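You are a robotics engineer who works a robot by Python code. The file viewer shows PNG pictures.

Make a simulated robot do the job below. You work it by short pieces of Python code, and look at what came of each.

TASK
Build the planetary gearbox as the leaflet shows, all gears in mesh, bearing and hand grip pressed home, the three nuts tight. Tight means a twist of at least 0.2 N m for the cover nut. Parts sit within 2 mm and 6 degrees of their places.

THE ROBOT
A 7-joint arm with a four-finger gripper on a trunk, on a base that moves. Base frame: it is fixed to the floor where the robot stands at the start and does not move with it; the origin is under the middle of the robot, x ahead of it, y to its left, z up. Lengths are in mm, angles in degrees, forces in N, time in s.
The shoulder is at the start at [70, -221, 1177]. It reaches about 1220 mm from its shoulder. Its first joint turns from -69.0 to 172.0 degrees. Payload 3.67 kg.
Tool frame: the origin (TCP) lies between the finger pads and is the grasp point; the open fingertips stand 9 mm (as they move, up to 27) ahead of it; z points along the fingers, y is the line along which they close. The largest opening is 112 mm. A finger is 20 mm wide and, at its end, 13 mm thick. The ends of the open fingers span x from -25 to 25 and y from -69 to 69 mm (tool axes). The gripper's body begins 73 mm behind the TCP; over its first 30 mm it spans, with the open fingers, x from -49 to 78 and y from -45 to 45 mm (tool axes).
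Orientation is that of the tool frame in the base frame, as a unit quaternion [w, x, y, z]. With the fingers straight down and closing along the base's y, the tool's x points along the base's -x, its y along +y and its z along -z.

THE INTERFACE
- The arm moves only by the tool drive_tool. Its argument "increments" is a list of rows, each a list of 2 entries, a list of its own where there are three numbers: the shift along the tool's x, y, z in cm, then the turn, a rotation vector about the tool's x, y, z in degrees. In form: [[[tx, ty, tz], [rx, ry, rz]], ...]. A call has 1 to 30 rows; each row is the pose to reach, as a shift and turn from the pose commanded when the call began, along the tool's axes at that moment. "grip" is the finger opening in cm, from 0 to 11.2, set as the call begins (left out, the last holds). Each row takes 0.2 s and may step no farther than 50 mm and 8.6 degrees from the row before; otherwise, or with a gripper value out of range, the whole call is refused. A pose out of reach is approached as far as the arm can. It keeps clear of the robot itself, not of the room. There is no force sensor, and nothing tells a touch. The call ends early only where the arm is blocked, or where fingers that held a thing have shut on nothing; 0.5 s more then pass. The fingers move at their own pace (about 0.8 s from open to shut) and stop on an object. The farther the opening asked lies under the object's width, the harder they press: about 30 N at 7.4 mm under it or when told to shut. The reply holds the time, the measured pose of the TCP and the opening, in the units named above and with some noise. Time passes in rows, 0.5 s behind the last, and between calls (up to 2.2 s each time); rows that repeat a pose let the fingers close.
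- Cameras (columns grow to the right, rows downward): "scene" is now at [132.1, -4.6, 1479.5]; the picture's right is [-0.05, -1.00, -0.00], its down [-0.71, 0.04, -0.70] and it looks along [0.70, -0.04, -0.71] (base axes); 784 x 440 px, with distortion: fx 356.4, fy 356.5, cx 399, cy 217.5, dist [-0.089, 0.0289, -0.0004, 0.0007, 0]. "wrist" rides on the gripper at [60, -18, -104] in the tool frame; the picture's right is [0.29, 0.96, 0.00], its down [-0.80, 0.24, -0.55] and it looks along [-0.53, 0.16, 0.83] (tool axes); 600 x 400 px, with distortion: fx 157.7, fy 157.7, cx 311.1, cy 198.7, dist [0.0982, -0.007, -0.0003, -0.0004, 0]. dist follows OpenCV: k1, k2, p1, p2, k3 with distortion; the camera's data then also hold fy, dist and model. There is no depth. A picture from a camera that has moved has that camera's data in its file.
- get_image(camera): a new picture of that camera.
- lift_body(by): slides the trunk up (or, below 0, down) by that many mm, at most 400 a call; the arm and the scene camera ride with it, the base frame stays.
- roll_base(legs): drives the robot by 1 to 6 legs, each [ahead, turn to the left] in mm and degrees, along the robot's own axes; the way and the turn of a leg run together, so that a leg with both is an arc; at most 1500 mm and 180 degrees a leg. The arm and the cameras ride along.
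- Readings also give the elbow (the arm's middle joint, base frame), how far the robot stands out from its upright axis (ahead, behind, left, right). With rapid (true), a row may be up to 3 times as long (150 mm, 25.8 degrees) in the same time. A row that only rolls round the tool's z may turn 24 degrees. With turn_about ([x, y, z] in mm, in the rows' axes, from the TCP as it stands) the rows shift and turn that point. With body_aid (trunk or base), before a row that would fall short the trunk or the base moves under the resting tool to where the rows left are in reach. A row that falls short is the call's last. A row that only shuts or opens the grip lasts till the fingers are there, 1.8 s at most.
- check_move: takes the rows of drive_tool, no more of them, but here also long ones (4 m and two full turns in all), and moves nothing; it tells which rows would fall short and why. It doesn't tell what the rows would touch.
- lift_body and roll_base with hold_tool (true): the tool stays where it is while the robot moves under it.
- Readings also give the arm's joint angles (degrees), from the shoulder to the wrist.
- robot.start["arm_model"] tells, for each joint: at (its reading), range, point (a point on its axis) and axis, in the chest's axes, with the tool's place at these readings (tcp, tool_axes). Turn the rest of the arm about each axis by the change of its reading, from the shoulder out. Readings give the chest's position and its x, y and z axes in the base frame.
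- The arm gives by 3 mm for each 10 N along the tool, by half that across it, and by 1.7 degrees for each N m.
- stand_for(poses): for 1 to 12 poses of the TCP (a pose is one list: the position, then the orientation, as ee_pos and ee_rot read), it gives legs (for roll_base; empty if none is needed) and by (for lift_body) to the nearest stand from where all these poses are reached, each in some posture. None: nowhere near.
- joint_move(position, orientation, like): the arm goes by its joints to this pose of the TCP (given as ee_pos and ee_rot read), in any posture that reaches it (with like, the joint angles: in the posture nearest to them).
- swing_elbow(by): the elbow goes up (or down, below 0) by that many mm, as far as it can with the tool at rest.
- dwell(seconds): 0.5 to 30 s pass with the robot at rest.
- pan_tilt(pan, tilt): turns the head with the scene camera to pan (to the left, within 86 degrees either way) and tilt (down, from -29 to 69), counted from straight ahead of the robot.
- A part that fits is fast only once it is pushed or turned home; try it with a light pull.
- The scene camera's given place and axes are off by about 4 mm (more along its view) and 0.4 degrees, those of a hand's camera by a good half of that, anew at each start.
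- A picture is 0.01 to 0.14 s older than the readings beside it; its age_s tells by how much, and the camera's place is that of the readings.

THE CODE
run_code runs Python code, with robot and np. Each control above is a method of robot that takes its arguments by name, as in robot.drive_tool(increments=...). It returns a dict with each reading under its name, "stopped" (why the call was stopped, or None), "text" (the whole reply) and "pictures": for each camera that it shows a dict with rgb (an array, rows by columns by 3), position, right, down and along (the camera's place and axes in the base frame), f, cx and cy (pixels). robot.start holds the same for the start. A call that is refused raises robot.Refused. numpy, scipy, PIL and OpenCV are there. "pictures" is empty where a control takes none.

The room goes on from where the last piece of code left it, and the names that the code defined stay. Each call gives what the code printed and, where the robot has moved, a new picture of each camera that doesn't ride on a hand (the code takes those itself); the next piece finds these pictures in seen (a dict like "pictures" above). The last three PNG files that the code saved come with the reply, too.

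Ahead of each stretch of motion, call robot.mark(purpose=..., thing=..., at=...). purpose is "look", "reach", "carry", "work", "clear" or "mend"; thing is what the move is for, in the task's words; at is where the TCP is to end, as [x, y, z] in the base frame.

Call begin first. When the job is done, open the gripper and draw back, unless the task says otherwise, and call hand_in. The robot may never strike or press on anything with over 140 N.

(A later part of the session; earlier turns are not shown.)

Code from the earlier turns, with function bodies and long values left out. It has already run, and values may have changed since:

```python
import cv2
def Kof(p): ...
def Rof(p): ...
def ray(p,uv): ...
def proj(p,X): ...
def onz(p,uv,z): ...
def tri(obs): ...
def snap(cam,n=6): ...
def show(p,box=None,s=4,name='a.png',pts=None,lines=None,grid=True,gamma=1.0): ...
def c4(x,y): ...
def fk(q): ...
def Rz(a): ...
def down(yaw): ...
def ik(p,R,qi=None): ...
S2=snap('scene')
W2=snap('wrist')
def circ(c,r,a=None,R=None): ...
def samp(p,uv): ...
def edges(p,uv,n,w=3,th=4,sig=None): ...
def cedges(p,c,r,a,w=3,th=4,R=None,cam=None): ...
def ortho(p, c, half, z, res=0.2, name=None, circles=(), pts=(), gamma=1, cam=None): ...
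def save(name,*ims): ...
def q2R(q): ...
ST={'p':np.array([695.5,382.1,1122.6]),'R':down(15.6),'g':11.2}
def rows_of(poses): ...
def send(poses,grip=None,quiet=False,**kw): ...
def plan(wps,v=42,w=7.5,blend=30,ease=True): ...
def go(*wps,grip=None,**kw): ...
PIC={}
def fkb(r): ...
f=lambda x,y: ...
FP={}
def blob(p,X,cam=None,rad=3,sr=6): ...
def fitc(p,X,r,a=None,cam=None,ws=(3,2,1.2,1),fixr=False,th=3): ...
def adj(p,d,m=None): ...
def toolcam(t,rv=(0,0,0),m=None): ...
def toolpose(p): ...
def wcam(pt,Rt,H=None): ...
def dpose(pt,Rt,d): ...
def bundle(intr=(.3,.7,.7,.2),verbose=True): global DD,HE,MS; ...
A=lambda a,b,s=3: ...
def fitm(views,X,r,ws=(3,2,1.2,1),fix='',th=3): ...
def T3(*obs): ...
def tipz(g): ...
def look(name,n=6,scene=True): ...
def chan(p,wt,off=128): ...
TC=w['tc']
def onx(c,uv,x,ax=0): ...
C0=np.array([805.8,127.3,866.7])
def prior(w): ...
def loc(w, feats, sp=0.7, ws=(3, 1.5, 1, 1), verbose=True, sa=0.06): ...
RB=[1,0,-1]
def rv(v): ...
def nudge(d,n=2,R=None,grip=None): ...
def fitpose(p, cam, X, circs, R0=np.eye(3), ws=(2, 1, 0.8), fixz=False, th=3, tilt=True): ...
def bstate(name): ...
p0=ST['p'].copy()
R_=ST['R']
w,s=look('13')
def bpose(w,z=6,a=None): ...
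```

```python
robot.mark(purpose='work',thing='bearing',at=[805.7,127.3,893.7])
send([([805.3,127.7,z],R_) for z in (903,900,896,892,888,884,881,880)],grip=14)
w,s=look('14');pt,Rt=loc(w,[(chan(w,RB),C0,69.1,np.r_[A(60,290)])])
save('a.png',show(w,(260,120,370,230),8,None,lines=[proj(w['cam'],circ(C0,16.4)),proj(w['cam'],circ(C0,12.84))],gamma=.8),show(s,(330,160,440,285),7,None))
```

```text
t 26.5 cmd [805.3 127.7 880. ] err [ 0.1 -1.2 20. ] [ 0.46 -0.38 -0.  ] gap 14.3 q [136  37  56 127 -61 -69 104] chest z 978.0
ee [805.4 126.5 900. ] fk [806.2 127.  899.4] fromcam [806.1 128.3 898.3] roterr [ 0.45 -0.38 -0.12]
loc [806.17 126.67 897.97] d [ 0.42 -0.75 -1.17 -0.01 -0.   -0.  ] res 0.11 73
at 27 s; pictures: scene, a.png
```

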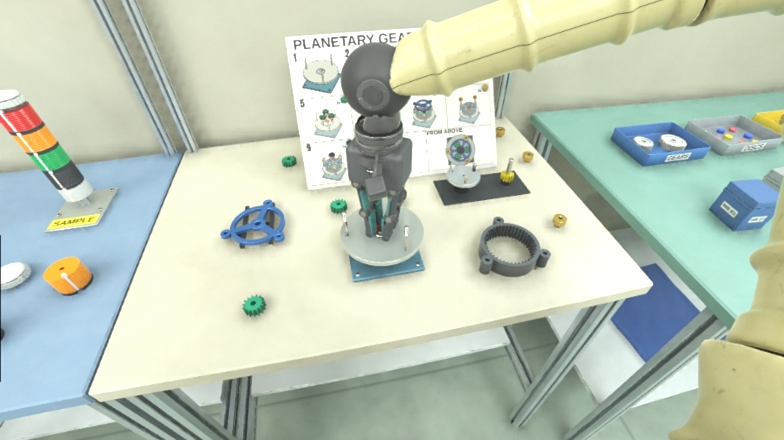

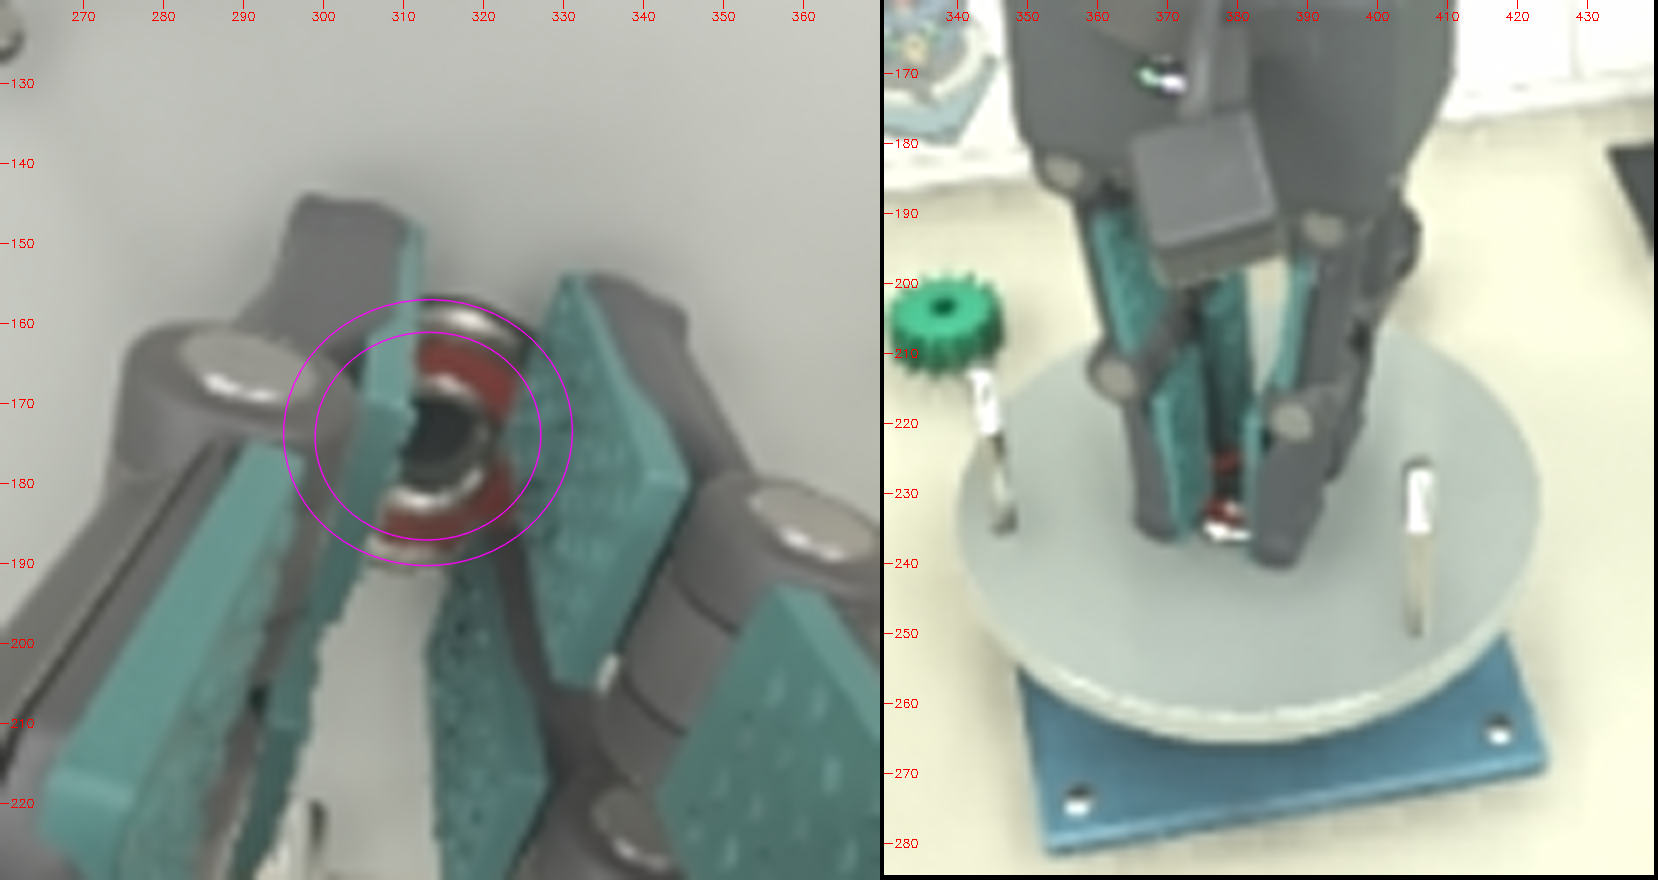

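```python
print(onx(TC,(296.5,143.5),24.73),onx(TC,(345,158),24.73),onx(TC,(329.8,153.7),24.73),onx(TC,(313,148),24.73))
print(onx(TC,(296.5,143.5),27,2),onx(TC,(345,158),27,2),onx(TC,(329.8,153.7),27,2),onx(TC,(313,148),27,2))
a=np.r_[A(140,175,2),A(-30,5,2)]
for n in ('w13','w14'):
    q=chan(PIC[n],[1,-1,0])
    print(n,fitm([(q,a)],C0+[-.15,0,2],12.84,fix='xyr',ws=(2,1,.8)),fitm([(q,a)],C0+[-.15,0,2],8.33,fix='xyr',ws=(2,1,.8)),fitc(PIC[n],C0,16.4,A(135,172,2),fixr=True)[0])
save('a.png',*[ortho(PIC[n],C0,25,C0[2],.08,cam=PIC[n]['cam'],gamma=.7,circles=[(C0,12.84)]) for n in ('w13','w14')])
save('b.png',*[show(PIC[n],(355,205,405,250),16,None,gamma=.8) for n in ('s13','s14')])
print(ST['r']['text'])
```

```text
[ 24.73       -20.35442512  24.47325082] [24.73       19.96835025 24.97650106] [24.73        6.83215107 24.43780762] [24.73       -7.1230186  26.08371056]
[ 24.03135919 -20.38143592  27.        ] [24.17274522 20.59545916 27.        ] [24.02135875  7.36090046 27.        ] [24.47986325 -7.03714788 27.        ]
w13 (array([805.65, 127.3 , 869.95,  12.84]), 0.1) (array([805.65, 127.3 , 870.21,   8.33]), 0.1) [805.31604883 127.59837916 866.7       ]
w14 (array([805.65, 127.3 , 869.33,  12.84]), 0.18) (array([805.65, 127.3 , 868.89,   8.33]), 0.1) [808.17584377 133.88729504 866.7       ]
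t: 26.5
ee_pos: [805.4, 126.5, 900.0]
ee_rot: [0.001, 0.132, 0.991, 0.003]
finger_gap: 14.3
joint angles: [136.1, 36.9, 56.5, 126.7, -61.2, -68.6, 104.3]
elbow: [767.0, -325.6, 1276.4]
joints allow a turn about the tool's z of: [140.0, -280.0]
trunk travel left (down, up): [-426.0, 414.0]
robot x, y, heading: [261.2, 61.0, 15.5]
stands out: [599.0, 280.0, 300.0, 602.0]
chest position: [258.0, 60.4, 978.0]
chest axes: [[0.9634, 0.2679, 0.0022], [-0.2679, 0.9635, 0.0003], [-0.0021, -0.0009, 1.0]]
head pan, tilt: [-12.0, 43.0]
at 27 s; pictures: a.png, b.png
```

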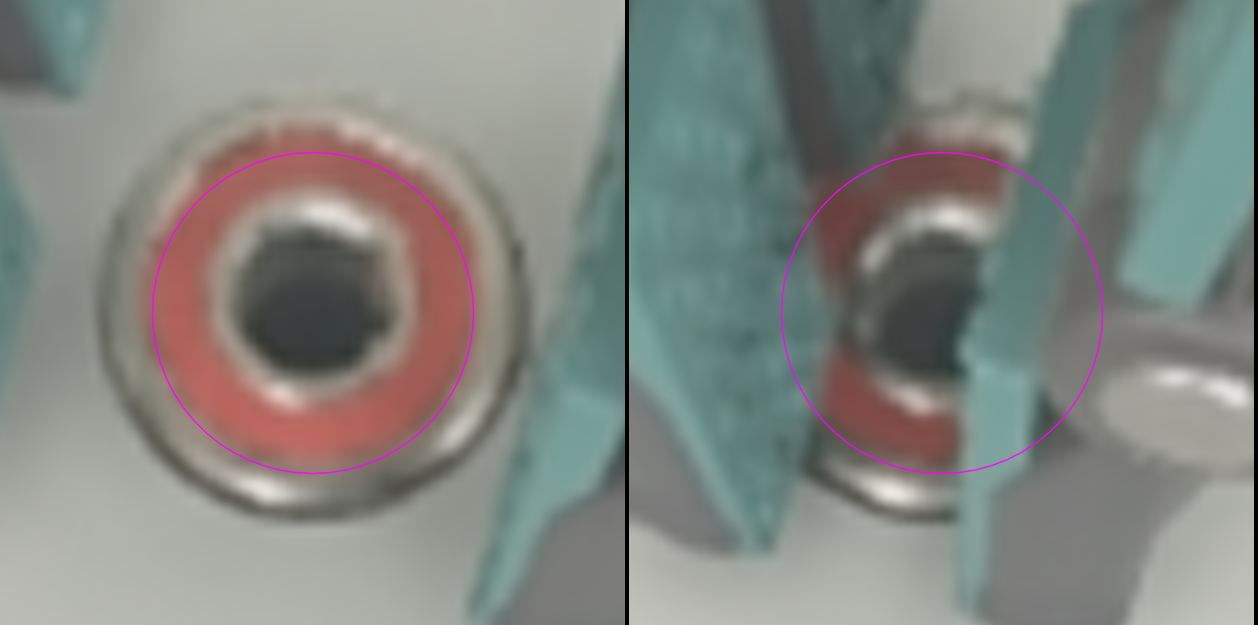

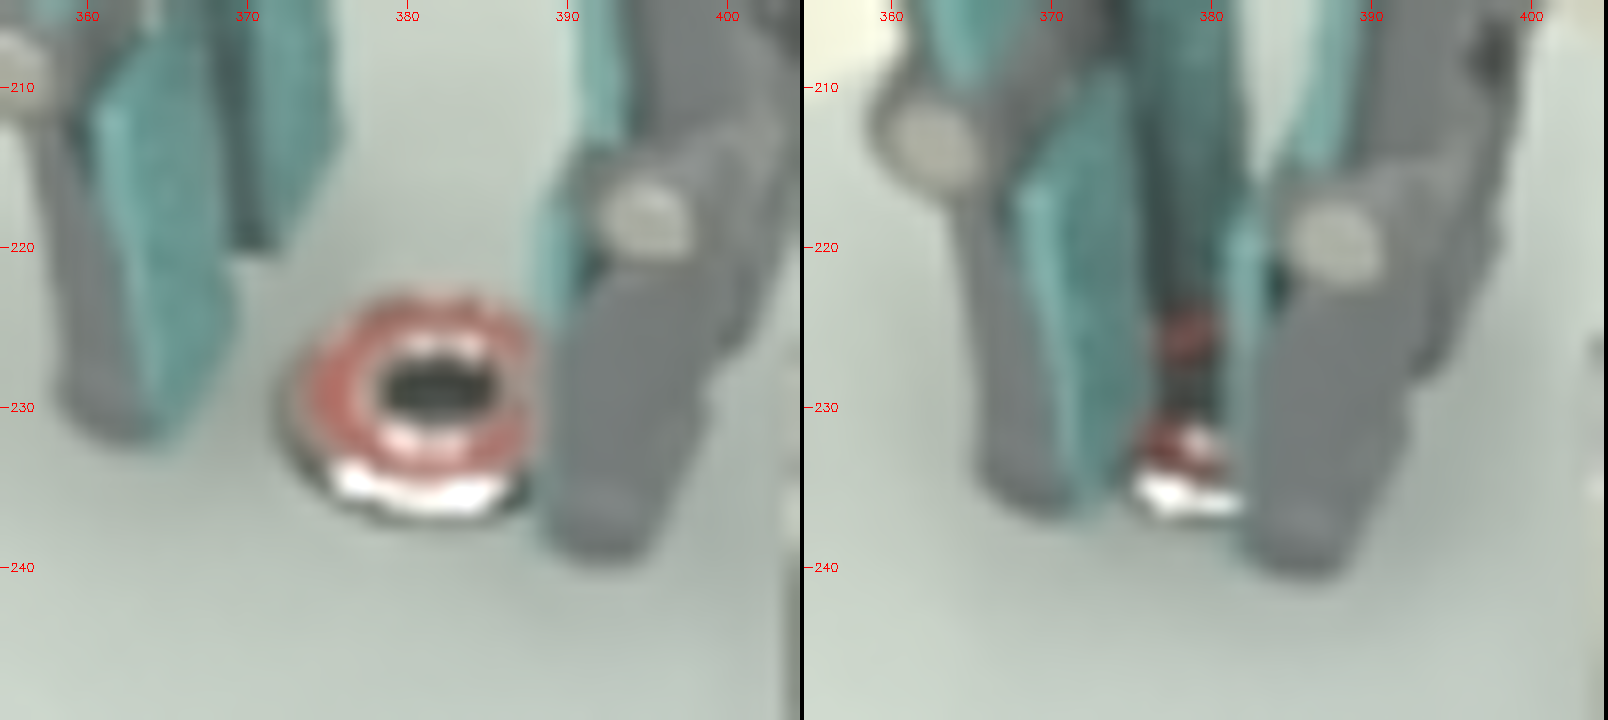

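```python
send([([805.3,127.7,z],R_) for z in (878,876,874.5)])
w,s=look('15');
for n in ('w14','w15'):
    p=PIC[n];loc(p,[(chan(p,RB),C0,69.1,np.r_[A(60,290),A(-3,4,1),A(-24,-18,1)])])
    q=chan(p,[1,-1,0])
    print(n,fitm([(q,a)],C0+[-.15,0,2],12.84,fix='xyr',ws=(2,1,.8)),fitm([(q,a)],C0+[-.15,0,2],8.33,fix='xyr',ws=(2,1,.8)))
save('a.png',*[show(PIC[n],(225,60,425,260),4.5,None,gamma=.8) for n in ('w14','w15')])
```

```text
t 27.3 cmd [805.3 127.7 874.5] err [ 0.  -1.2 25.5] [ 0.44 -0.49 -0.  ] gap 14.3 q [136  37  57 127 -62 -69 105] chest z 978.9
ee [805.3 126.5 900. ] fk [805.9 126.3 899.1] fromcam [806.1 128.3 898.3] roterr [ 0.46 -0.47 -0.17]
loc [806.15 126.68 897.89] d [ 0.4  -0.74 -1.25 -0.    0.   -0.  ] res 0.11 81
w14 (array([805.65, 127.3 , 869.19,  12.84]), 0.2) (array([805.65, 127.3 , 868.77,   8.33]), 0.11)
loc [806.07 126.61 897.88] d [ 0.39 -0.79 -1.26 -0.    0.   -0.  ] res 0.11 80
w15 (array([805.65, 127.3 , 869.01,  12.84]), 0.11) (array([805.65, 127.3 , 868.87,   8.33]), 0.09)
at 27 s; pictures: scene, a.png
```

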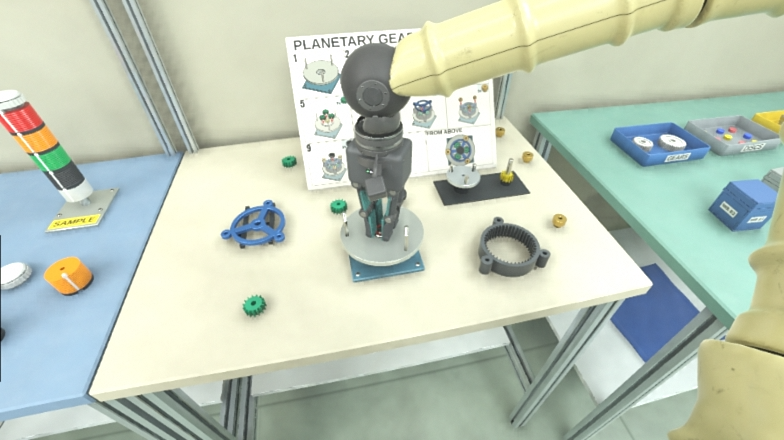

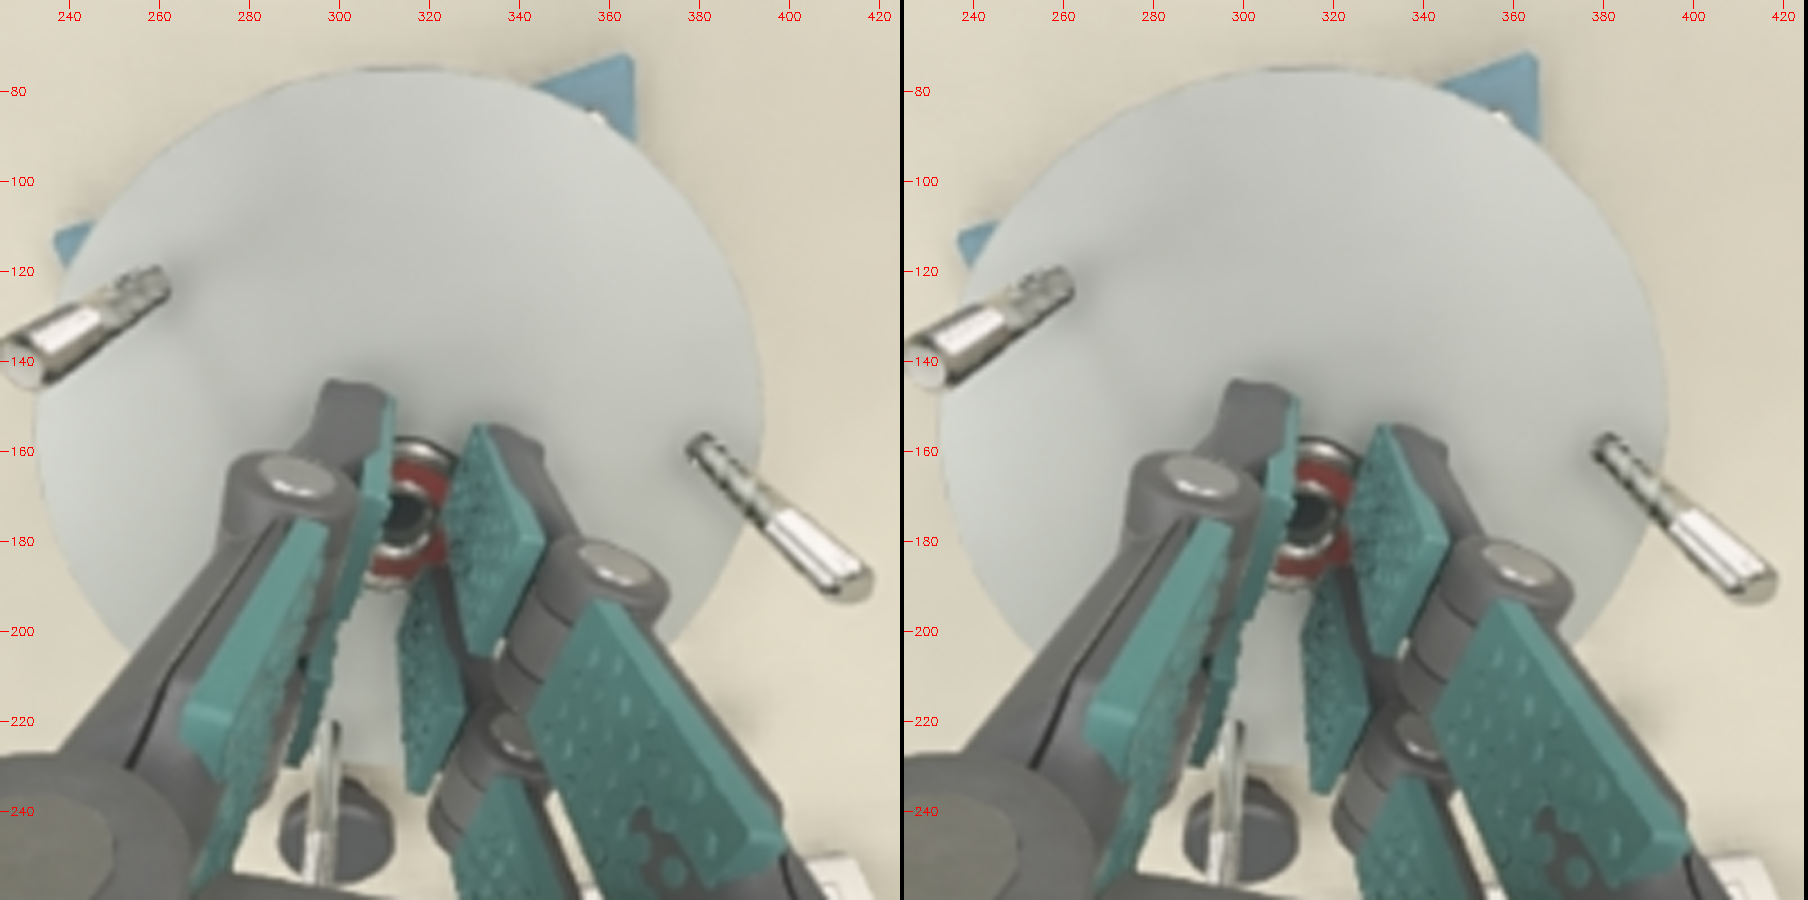

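```python
print(ST['r']['chest axes'],PIC['w13']['r']['chest axes'])
send([([805.3,127.7,z],R_) for z in (884,896,902)])
send([([805.3,127.7,903],R_)],grip=38)
w,s=look('16');pt,Rt=loc(w,[(chan(w,RB),C0,69.1,np.r_[A(60,290),A(-28,2)])]);bpose(w,3)
save('a.png',*[ortho(PIC[n],C0,22,C0[2],.06,cam=PIC[n]['cam'],gamma=.8,circles=[(C0,12.84)]) for n in ('w13','w16')])
def stretch(im,lo,hi): return np.clip((im.astype(float)-lo)*255/(hi-lo),0,255).astype(np.uint8)
save('b.png',*[stretch(ortho(PIC[n],C0,22,C0[2],.1,cam=PIC[n]['cam']),70,210) for n in ('w2','w3','s1','s2')])
```

```text
[[0.9635, 0.2678, 0.0027], [-0.2678, 0.9635, 0.0005], [-0.0025, -0.0012, 1.0]] [[0.9635, 0.2679, -0.0004], [-0.2679, 0.9635, 0.0006], [0.0005, -0.0005, 1.0]]
t 28.5 cmd [805.3 127.7 902. ] err [ 0.7 -0.7 -0.4] [ 0.17  0.12 -0.12] gap 14.3 q [136  37  57 127 -61 -69 104] chest z 977.3
t 29.2 cmd [805.3 127.7 903. ] err [ 1.2 -1.2 -1.5] [ 0.29  0.11 -0.12] gap 38.6 q [136  37  57 127 -61 -69 104] chest z 977.5
ee [806.5 126.5 901.5] fk [806.4 126.3 901.3] fromcam [806.2 126.3 901.6] roterr [ 0.3   0.07 -0.14]
loc [806.93 126.73 900.94] d [ 0.59  0.35 -0.6   0.01 -0.01 -0.  ] res 0.14 80
bearing [0.25 0.   1.63] [ 0.01 -0.57] 0.1
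at 29 s; pictures: scene, a.png, b.png
```

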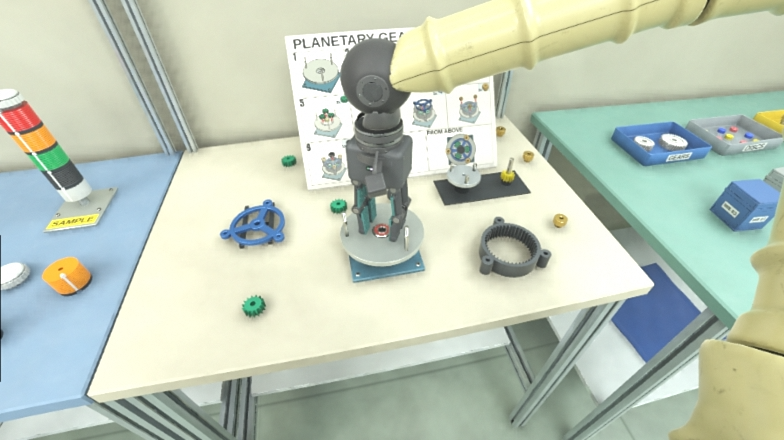

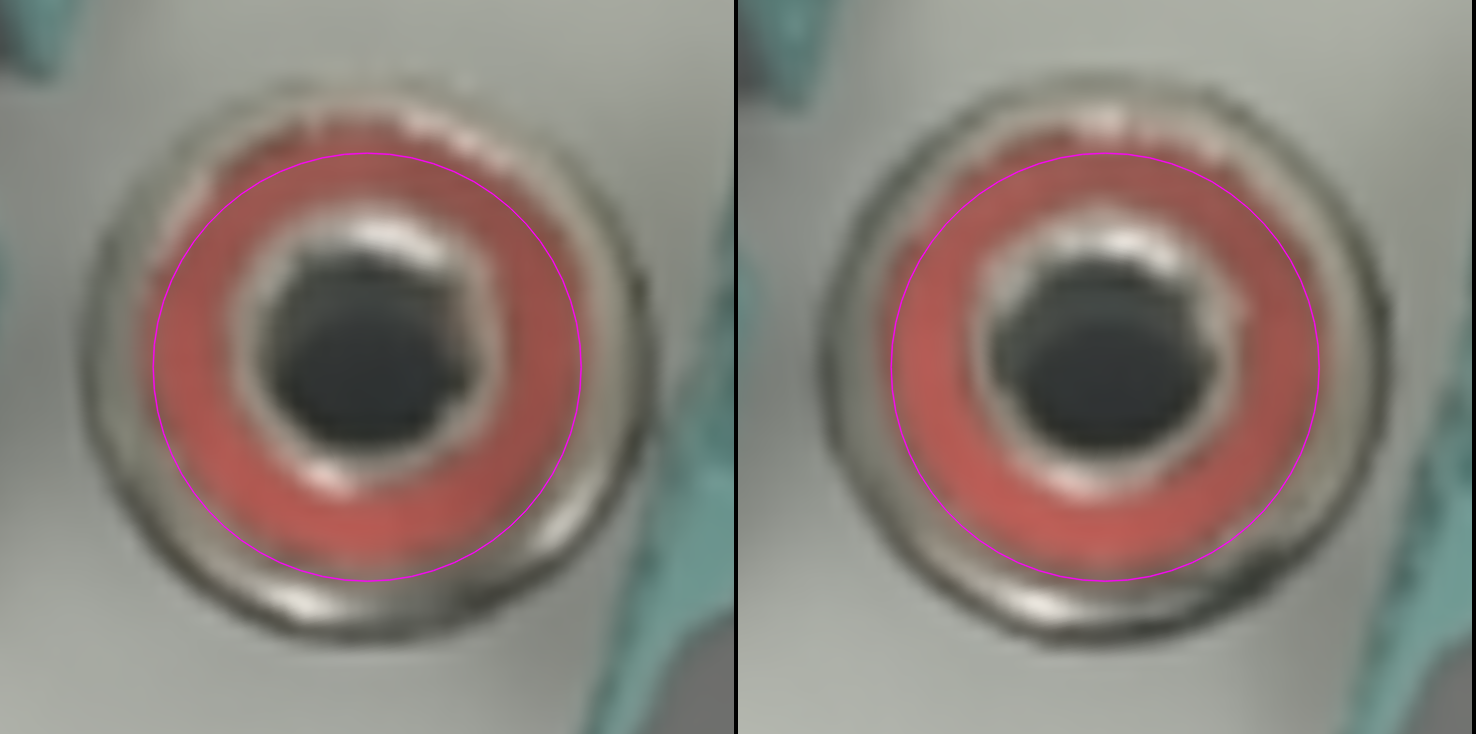

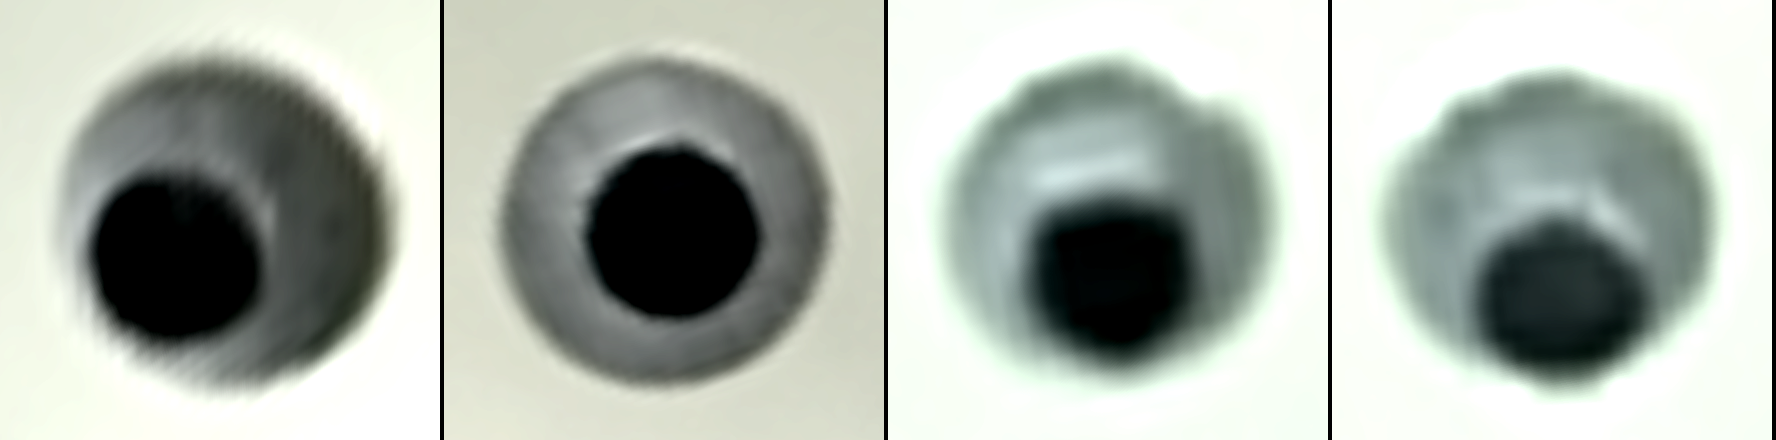

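```python
send([([804.8,128.1,z],R_) for z in (899.5,896.5)])
send([([804.8,128.1,896.3],R_)]*2,grip=28)
w,s=look('17');pt,Rt=loc(w,[(chan(w,RB),C0,69.1,np.r_[A(60,290),A(-28,2)])]);bpose(w,2.3)
send([([804.8,128.1,z],R_) for z in (898,900,902,904)])
w,s=look('18');pt,Rt=loc(w,[(chan(w,RB),C0,69.1,np.r_[A(60,290),A(-28,2)])]);bpose(w,2.3)
save('a.png',*[show(PIC[n],(260,120,370,230),8,None,gamma=.8) for n in ('w17','w18')])
```

```text
t 29.8 cmd [804.8 128.1 896.5] err [ 1.1 -1.2  0.8] [ 0.16  0.01 -0.12] gap 38.6 q [136  37  57 127 -61 -69 104] chest z 977.6
t 31.8 cmd [804.8 128.1 896.3] err [1.4 0.9 3.2] [ 0.17  0.12 -0.12] gap 28.1 q [136  37  57 126 -61 -69 104] chest z 977.3
STOPPED t: 31.8
ee_pos: [806.2, 129.0, 899.5]
ee_rot: [-0.003, 0.133, 0.991, 0.0]
finger_gap: 28.1
joint angles: [136.0, 36.7, 56.7, 126.5, -60.6, -68.9, 104.2]
elbow: [766.8, -322.1, 1273.9]
joints allow a turn about the tool's z of: [140.0, -290.0]
trunk travel left (down, up): [-426.0, 414.0]
robot x, y, heading: [261.3, 61.0, 15.5]
stands out: [603.0, 280.0, 300.0, 601.0]
chest position: [260.0, 60.2, 977.3]
chest axes: [[0.9634, 0.268, 0.0], [-0.268, 0.9634, 0.0002], [0.0001, -0.0001, 1.0]]
head pan, tilt: [-12.0, 43.0]
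stopped in row 2: the held thing left the tool; the commanded pose is now the measured one
Traceback (most recent call last):
  File "code33", line 3, in <module>
    send([([804.8,128.1,896.3],R_)]*2,grip=28)
    ~~~~^^^^^^^^^^^^^^^^^^^^^^^^^^^^^^^^^^^^^^
  File "code8", line 14, in send
    if r['stopped']: print('STOPPED',r['text']); raise RuntimeError('stopped')
                                                 ^^^^^^^^^^^^^^^^^^^^^^^^^^^^^
RuntimeError: stopped
at 32 s; pictures: scene
```

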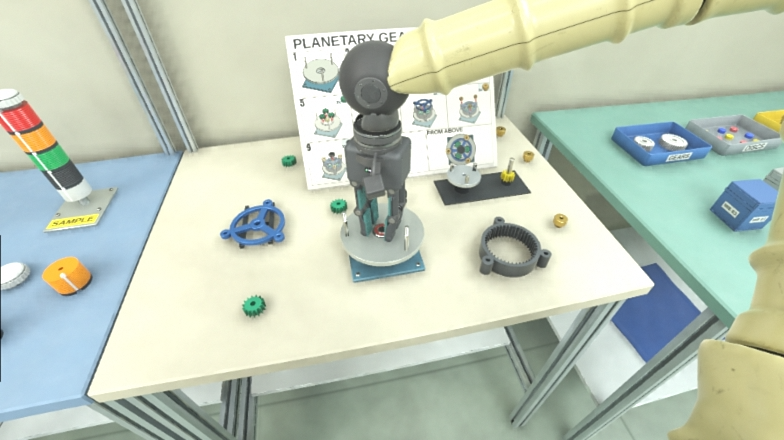

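```python
w,s=look('17');pt,Rt=loc(w,[(chan(w,RB),C0,69.1,np.r_[A(60,290),A(-28,2)])]);bpose(w,2.3)
ST['p']=pt.copy();ST['R']=Rt.copy()
for n in ('w13','w16','w17'):
    q=chan(PIC[n],[1,-1,0]);print(n,fitm([(q,A(-60,220))],C0+[0,0,2],12.84,fix='xyr',ws=(2,1,.8)),fitm([(q,A(-60,220))],C0+[0,0,2],8.33,fix='xyr',ws=(2,1,.8)))
save('a.png',show(w,(260,120,370,230),8,None,gamma=.8),show(s,(425,145,535,210),10,None))
show(PIC['w2'],(0,90,110,165),12,'b.png')
show(PIC['w13'],(0,130,200,330),6,'c.png')
```

```text
ee [806.2 129.  899.5] fk [806.4 128.  898.4] fromcam [806.6 129.4 899.1] roterr [ 0.25  0.22 -0.24]
loc [807.23 128.48 898.03] d [ 0.82 -0.7  -1.28 -0.   -0.01  0.  ] res 0.17 78
bearing [ 0.36 -0.07  1.19] [ 0.1  -0.79] 0.1
w13 (array([805.8 , 127.3 , 869.55,  12.84]), 0.1) (array([805.8 , 127.3 , 869.81,   8.33]), 0.05)
w16 (array([805.8 , 127.3 , 868.81,  12.84]), 0.1) (array([805.8 , 127.3 , 868.96,   8.33]), 0.1)
w17 (array([805.8 , 127.3 , 868.55,  12.84]), 0.11) (array([805.8 , 127.3 , 868.78,   8.33]), 0.1)
at 32 s; pictures: a.png, b.png, c.png
```

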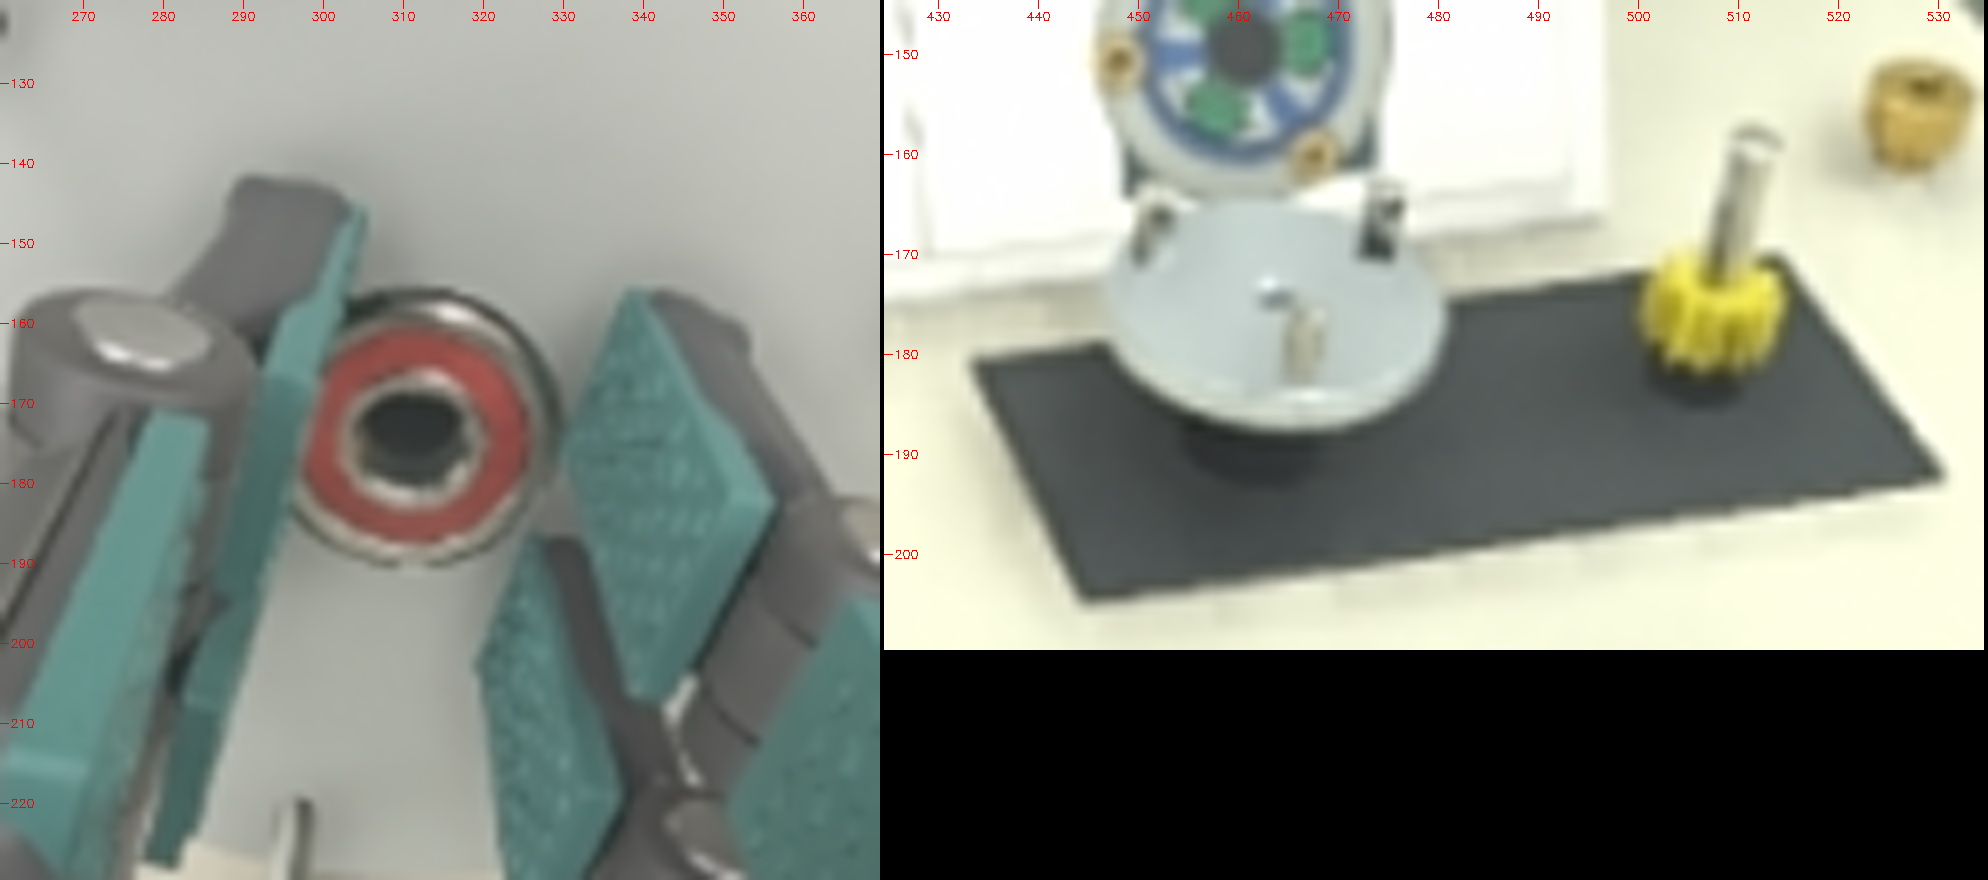

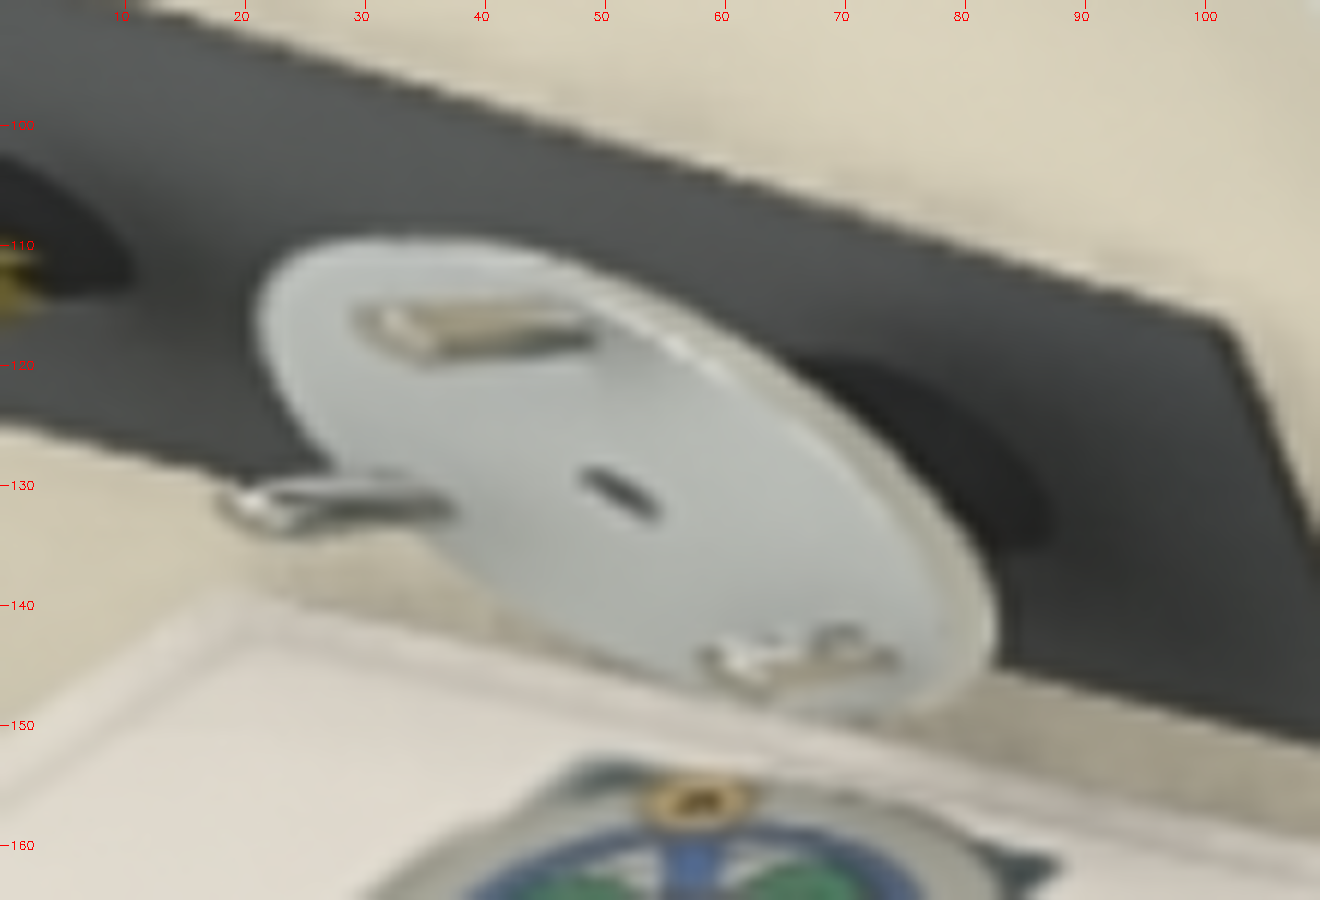

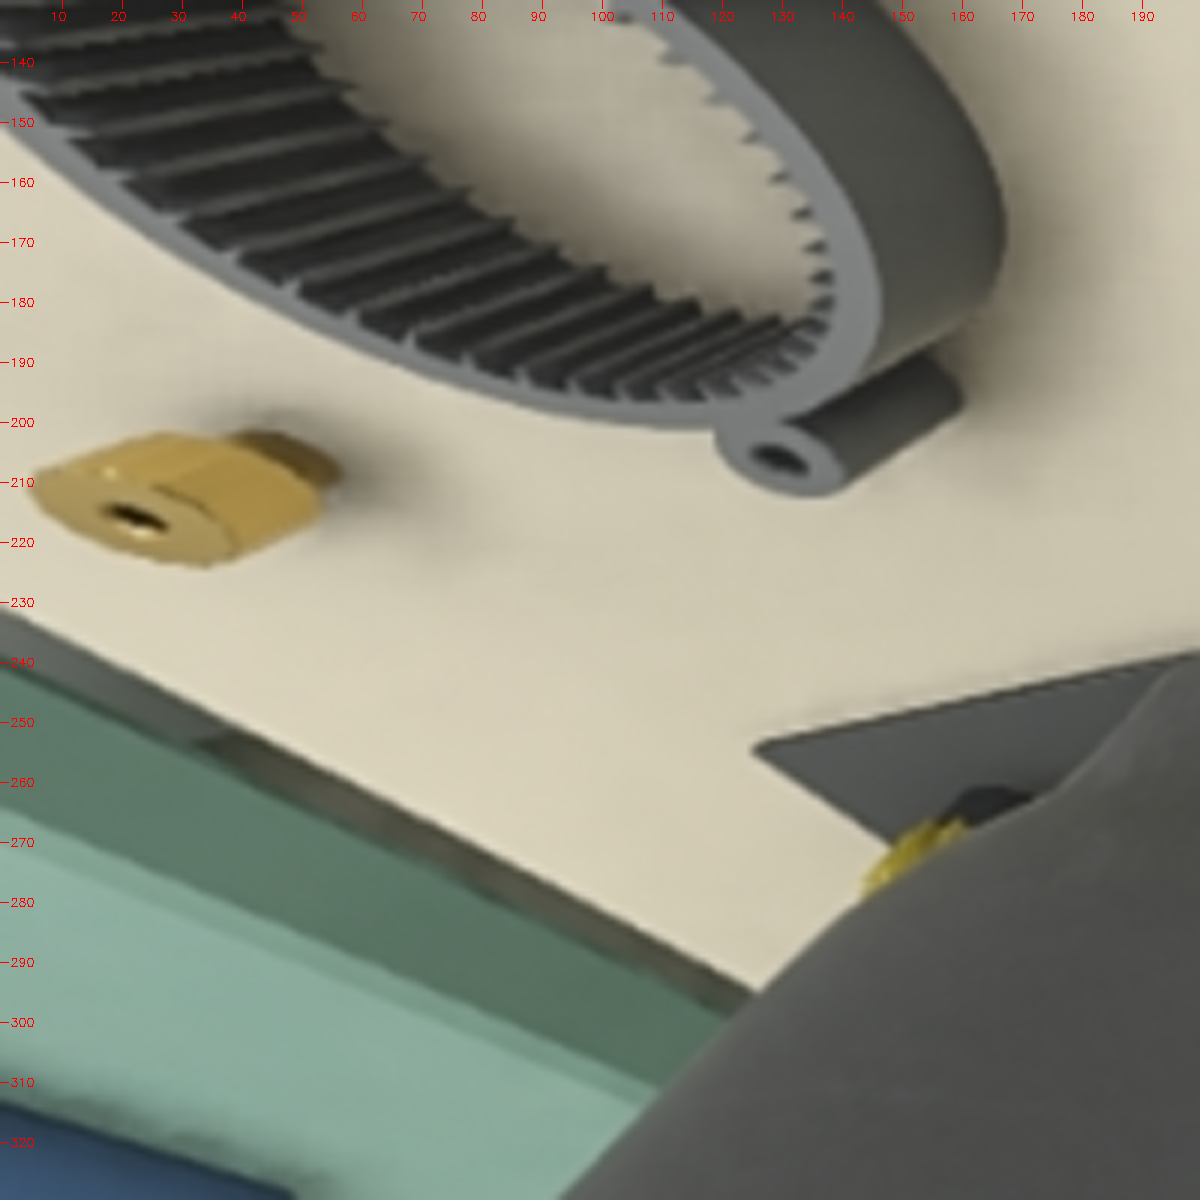

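```python
CC=FP['carr'].copy()
print(fitm([(W2,A(-170,10)),(S2,A(-100,100))],CC,34))
for uv2,uvw in [((466.3,181.5),(46,116.5)),((474,169.5),(34,131)),((451,170),(71,144.3))]:
    X,e=T3(('s2',uv2),('w2',uvw));d=X-CC;print(X,e,np.hypot(*d[:2]),np.degrees(np.arctan2(d[1],d[0])))
for uv2,uvw in [((467,175.3),(33,117)),((474.8,163.3),(21.5,131.5)),((452,164),(61.5,145))]:
    X,e=T3(('s2',uv2),('w2',uvw));d=X-CC;print(X,e,np.hypot(*d[:2]),np.degrees(np.arctan2(d[1],d[0])))
# leaflet plane
L=[T3(('s0',a_),('s2',b_))[0] for a_,b_ in [((252,71.5),(285.2,35)),((398.5,51.5),(490.3,23.2)),((412.5,152),(497.3,166))]];print(L)
L=np.array(L);ex=L[1]-L[0];ey=L[2]-L[1];print(np.linalg.norm(ex),np.linalg.norm(ey))
def leaf(p,box=(0,0,1,1),res=.3):
    s_=np.arange(box[0],box[2],res/np.linalg.norm(ex));t_=np.arange(box[1],box[3],res/np.linalg.norm(ey));Sg,Tg=np.meshgrid(s_,t_)
    uv=proj(p['cam'],L[0]+Sg[...,None]*ex+Tg[...,None]*ey).astype(np.float32)
    return np.clip(cv2.remap(p['rgb'].astype(np.float32),uv[...,0],uv[...,1],cv2.INTER_CUBIC),0,255).astype(np.uint8)
save('a.png',leaf(W2,(-.02,-.02,1.05,1.05)))
save('b.png',leaf(W2,(.62,.62,1.03,1.03),.15),leaf(S2,(.62,.62,1.03,1.03),.15))
```

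```text
(array([980.47, -21.24, 859.96,  33.74]), 0.26)
[954.5 -24.4 859.7] [array([-0.1 ,  0.24]), array([-0.42,  0.1 ])] 26.53293041382733 -174.90708834258095
[997.4 -44.  859.5] [array([ 0.03, -0.09]), array([ 0.16, -0.05])] 27.44737772483211 -53.12124704310722
[993.1   3.1 860. ] [array([ 0.18, -0.48]), array([ 0.73, -0.25])] 27.935752976437453 64.16967133170563
[952.8 -23.5 876. ] [array([-0.09,  0.22]), array([-0.41,  0.1 ])] 28.16580490490338 -177.03814806764726
[994.4 -42.7 876.1] [array([-0.09,  0.25]), array([-0.48,  0.13])] 24.66036690551017 -56.88683774517113
[990.8   3.1 875. ] [array([-0.04,  0.1 ]), array([-0.16,  0.05])] 27.01306946231156 68.56496269110758
[array([1112.3,  339.6, 1082. ]), array([1223.2,  -71.4, 1081.9]), array([1058.5, -106.6,  829. ])]
425.69921306011366 303.8478895763472
at 32 s; pictures: a.png
```

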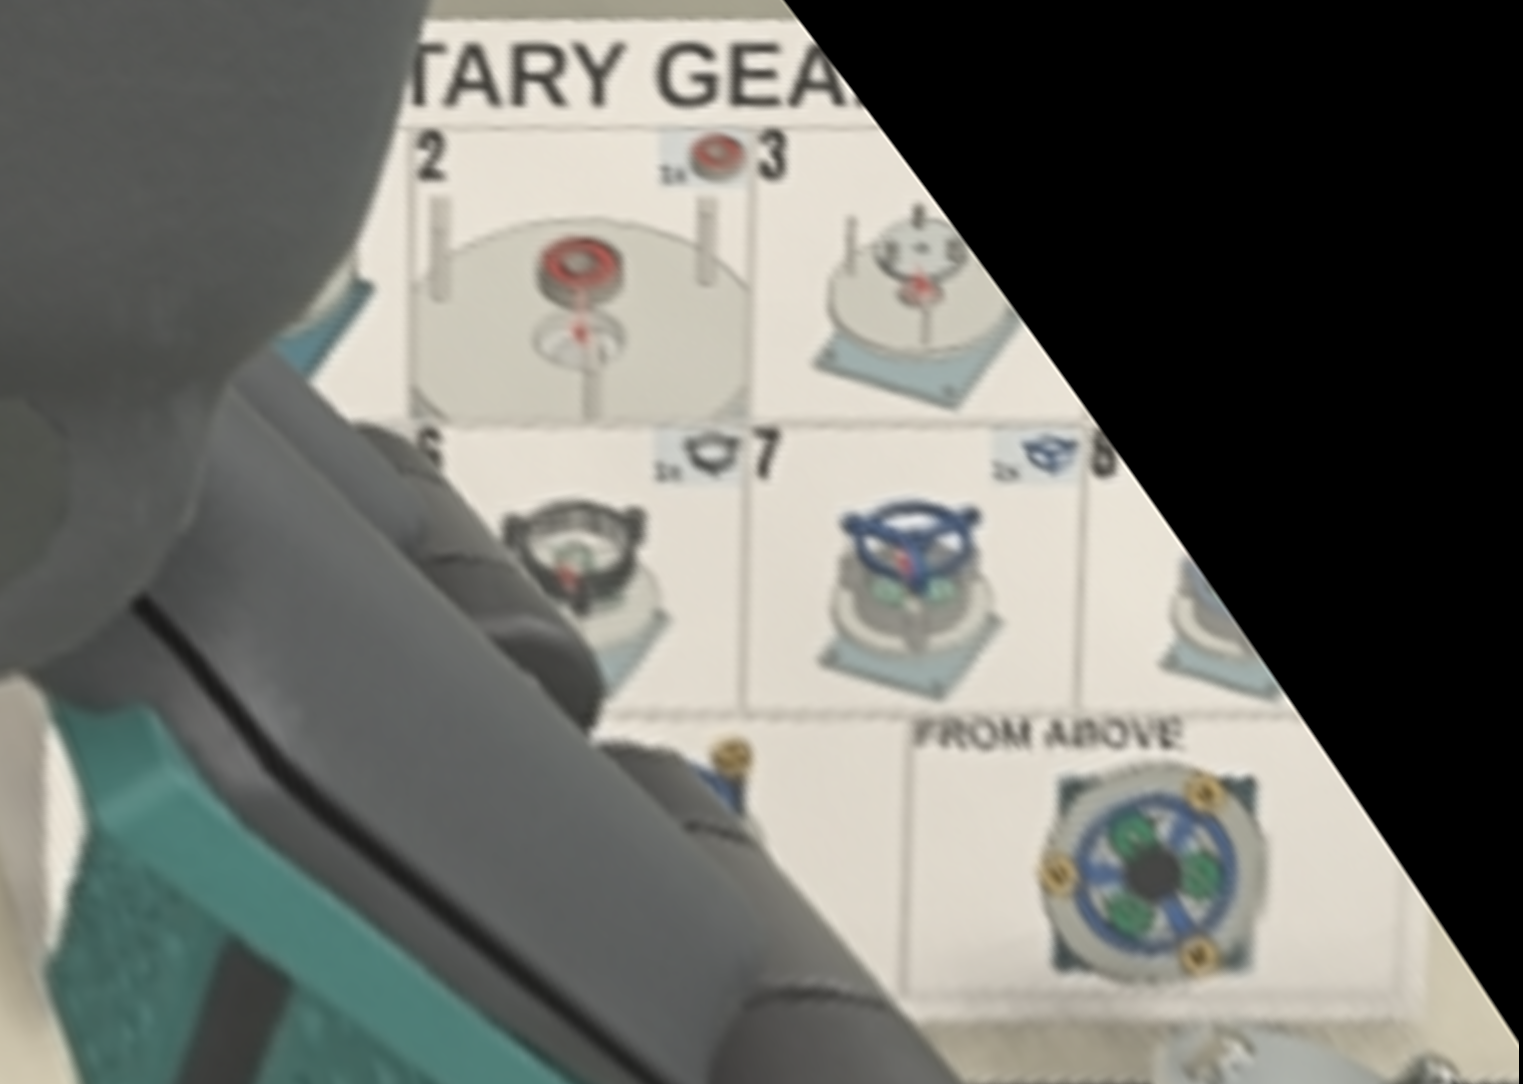

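```python
CC=np.array([980.7,-21.6,859.8])
robot.mark(purpose='reach',thing='planet carrier',at=[984.7,-21.2,890])
p0=ST['p'].copy()
go((p0+[0,0,72],down(-14)),([984.7,-21.2,962],down(5)),([984.7,-21.2,915],down(5)),grip=44,blend=25)
```

```text
t 34.9 cmd [984.7 -21.2 915. ] err [-2.9 -2.4  2.3] [-0.11 -0.    0.04] gap 44.4 q [133  52  54 111 -67 -82  60] chest z 977.0
at 35 s; pictures: scene
```

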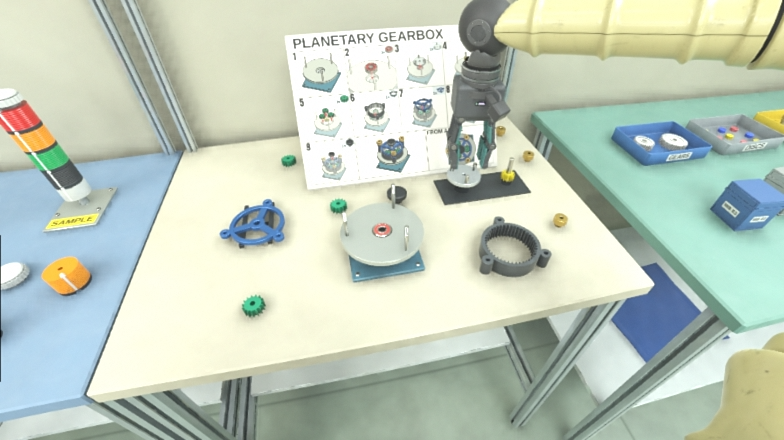

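```python
w,s=look('18');w['tp']=prior(w);w['cam']=wcam(*w['tp'])
print(fitc(w,CC,33.7,np.r_[A(130,215),A(-10,25)]))
save('a.png',show(w,(240,100,400,260),6,None),ortho(w,CC,45,CC[2],.1,cam=w['cam'],circles=[(CC,33.7),(CC,27.5)]))
show(w,None,2.5,'w.png')
```

```text
ee [981.8 -23.6 917.3] fk [983.9 -23.2 916.5] fromcam [983.4 -24.8 915.9] roterr [-0.08  0.03 -0.05]
(array([980.35954518, -21.75641914, 859.8       ]), np.float64(34.4042919851934), np.float64(0.09689444012554144), 41)
at 35 s; pictures: a.png, w.png
```

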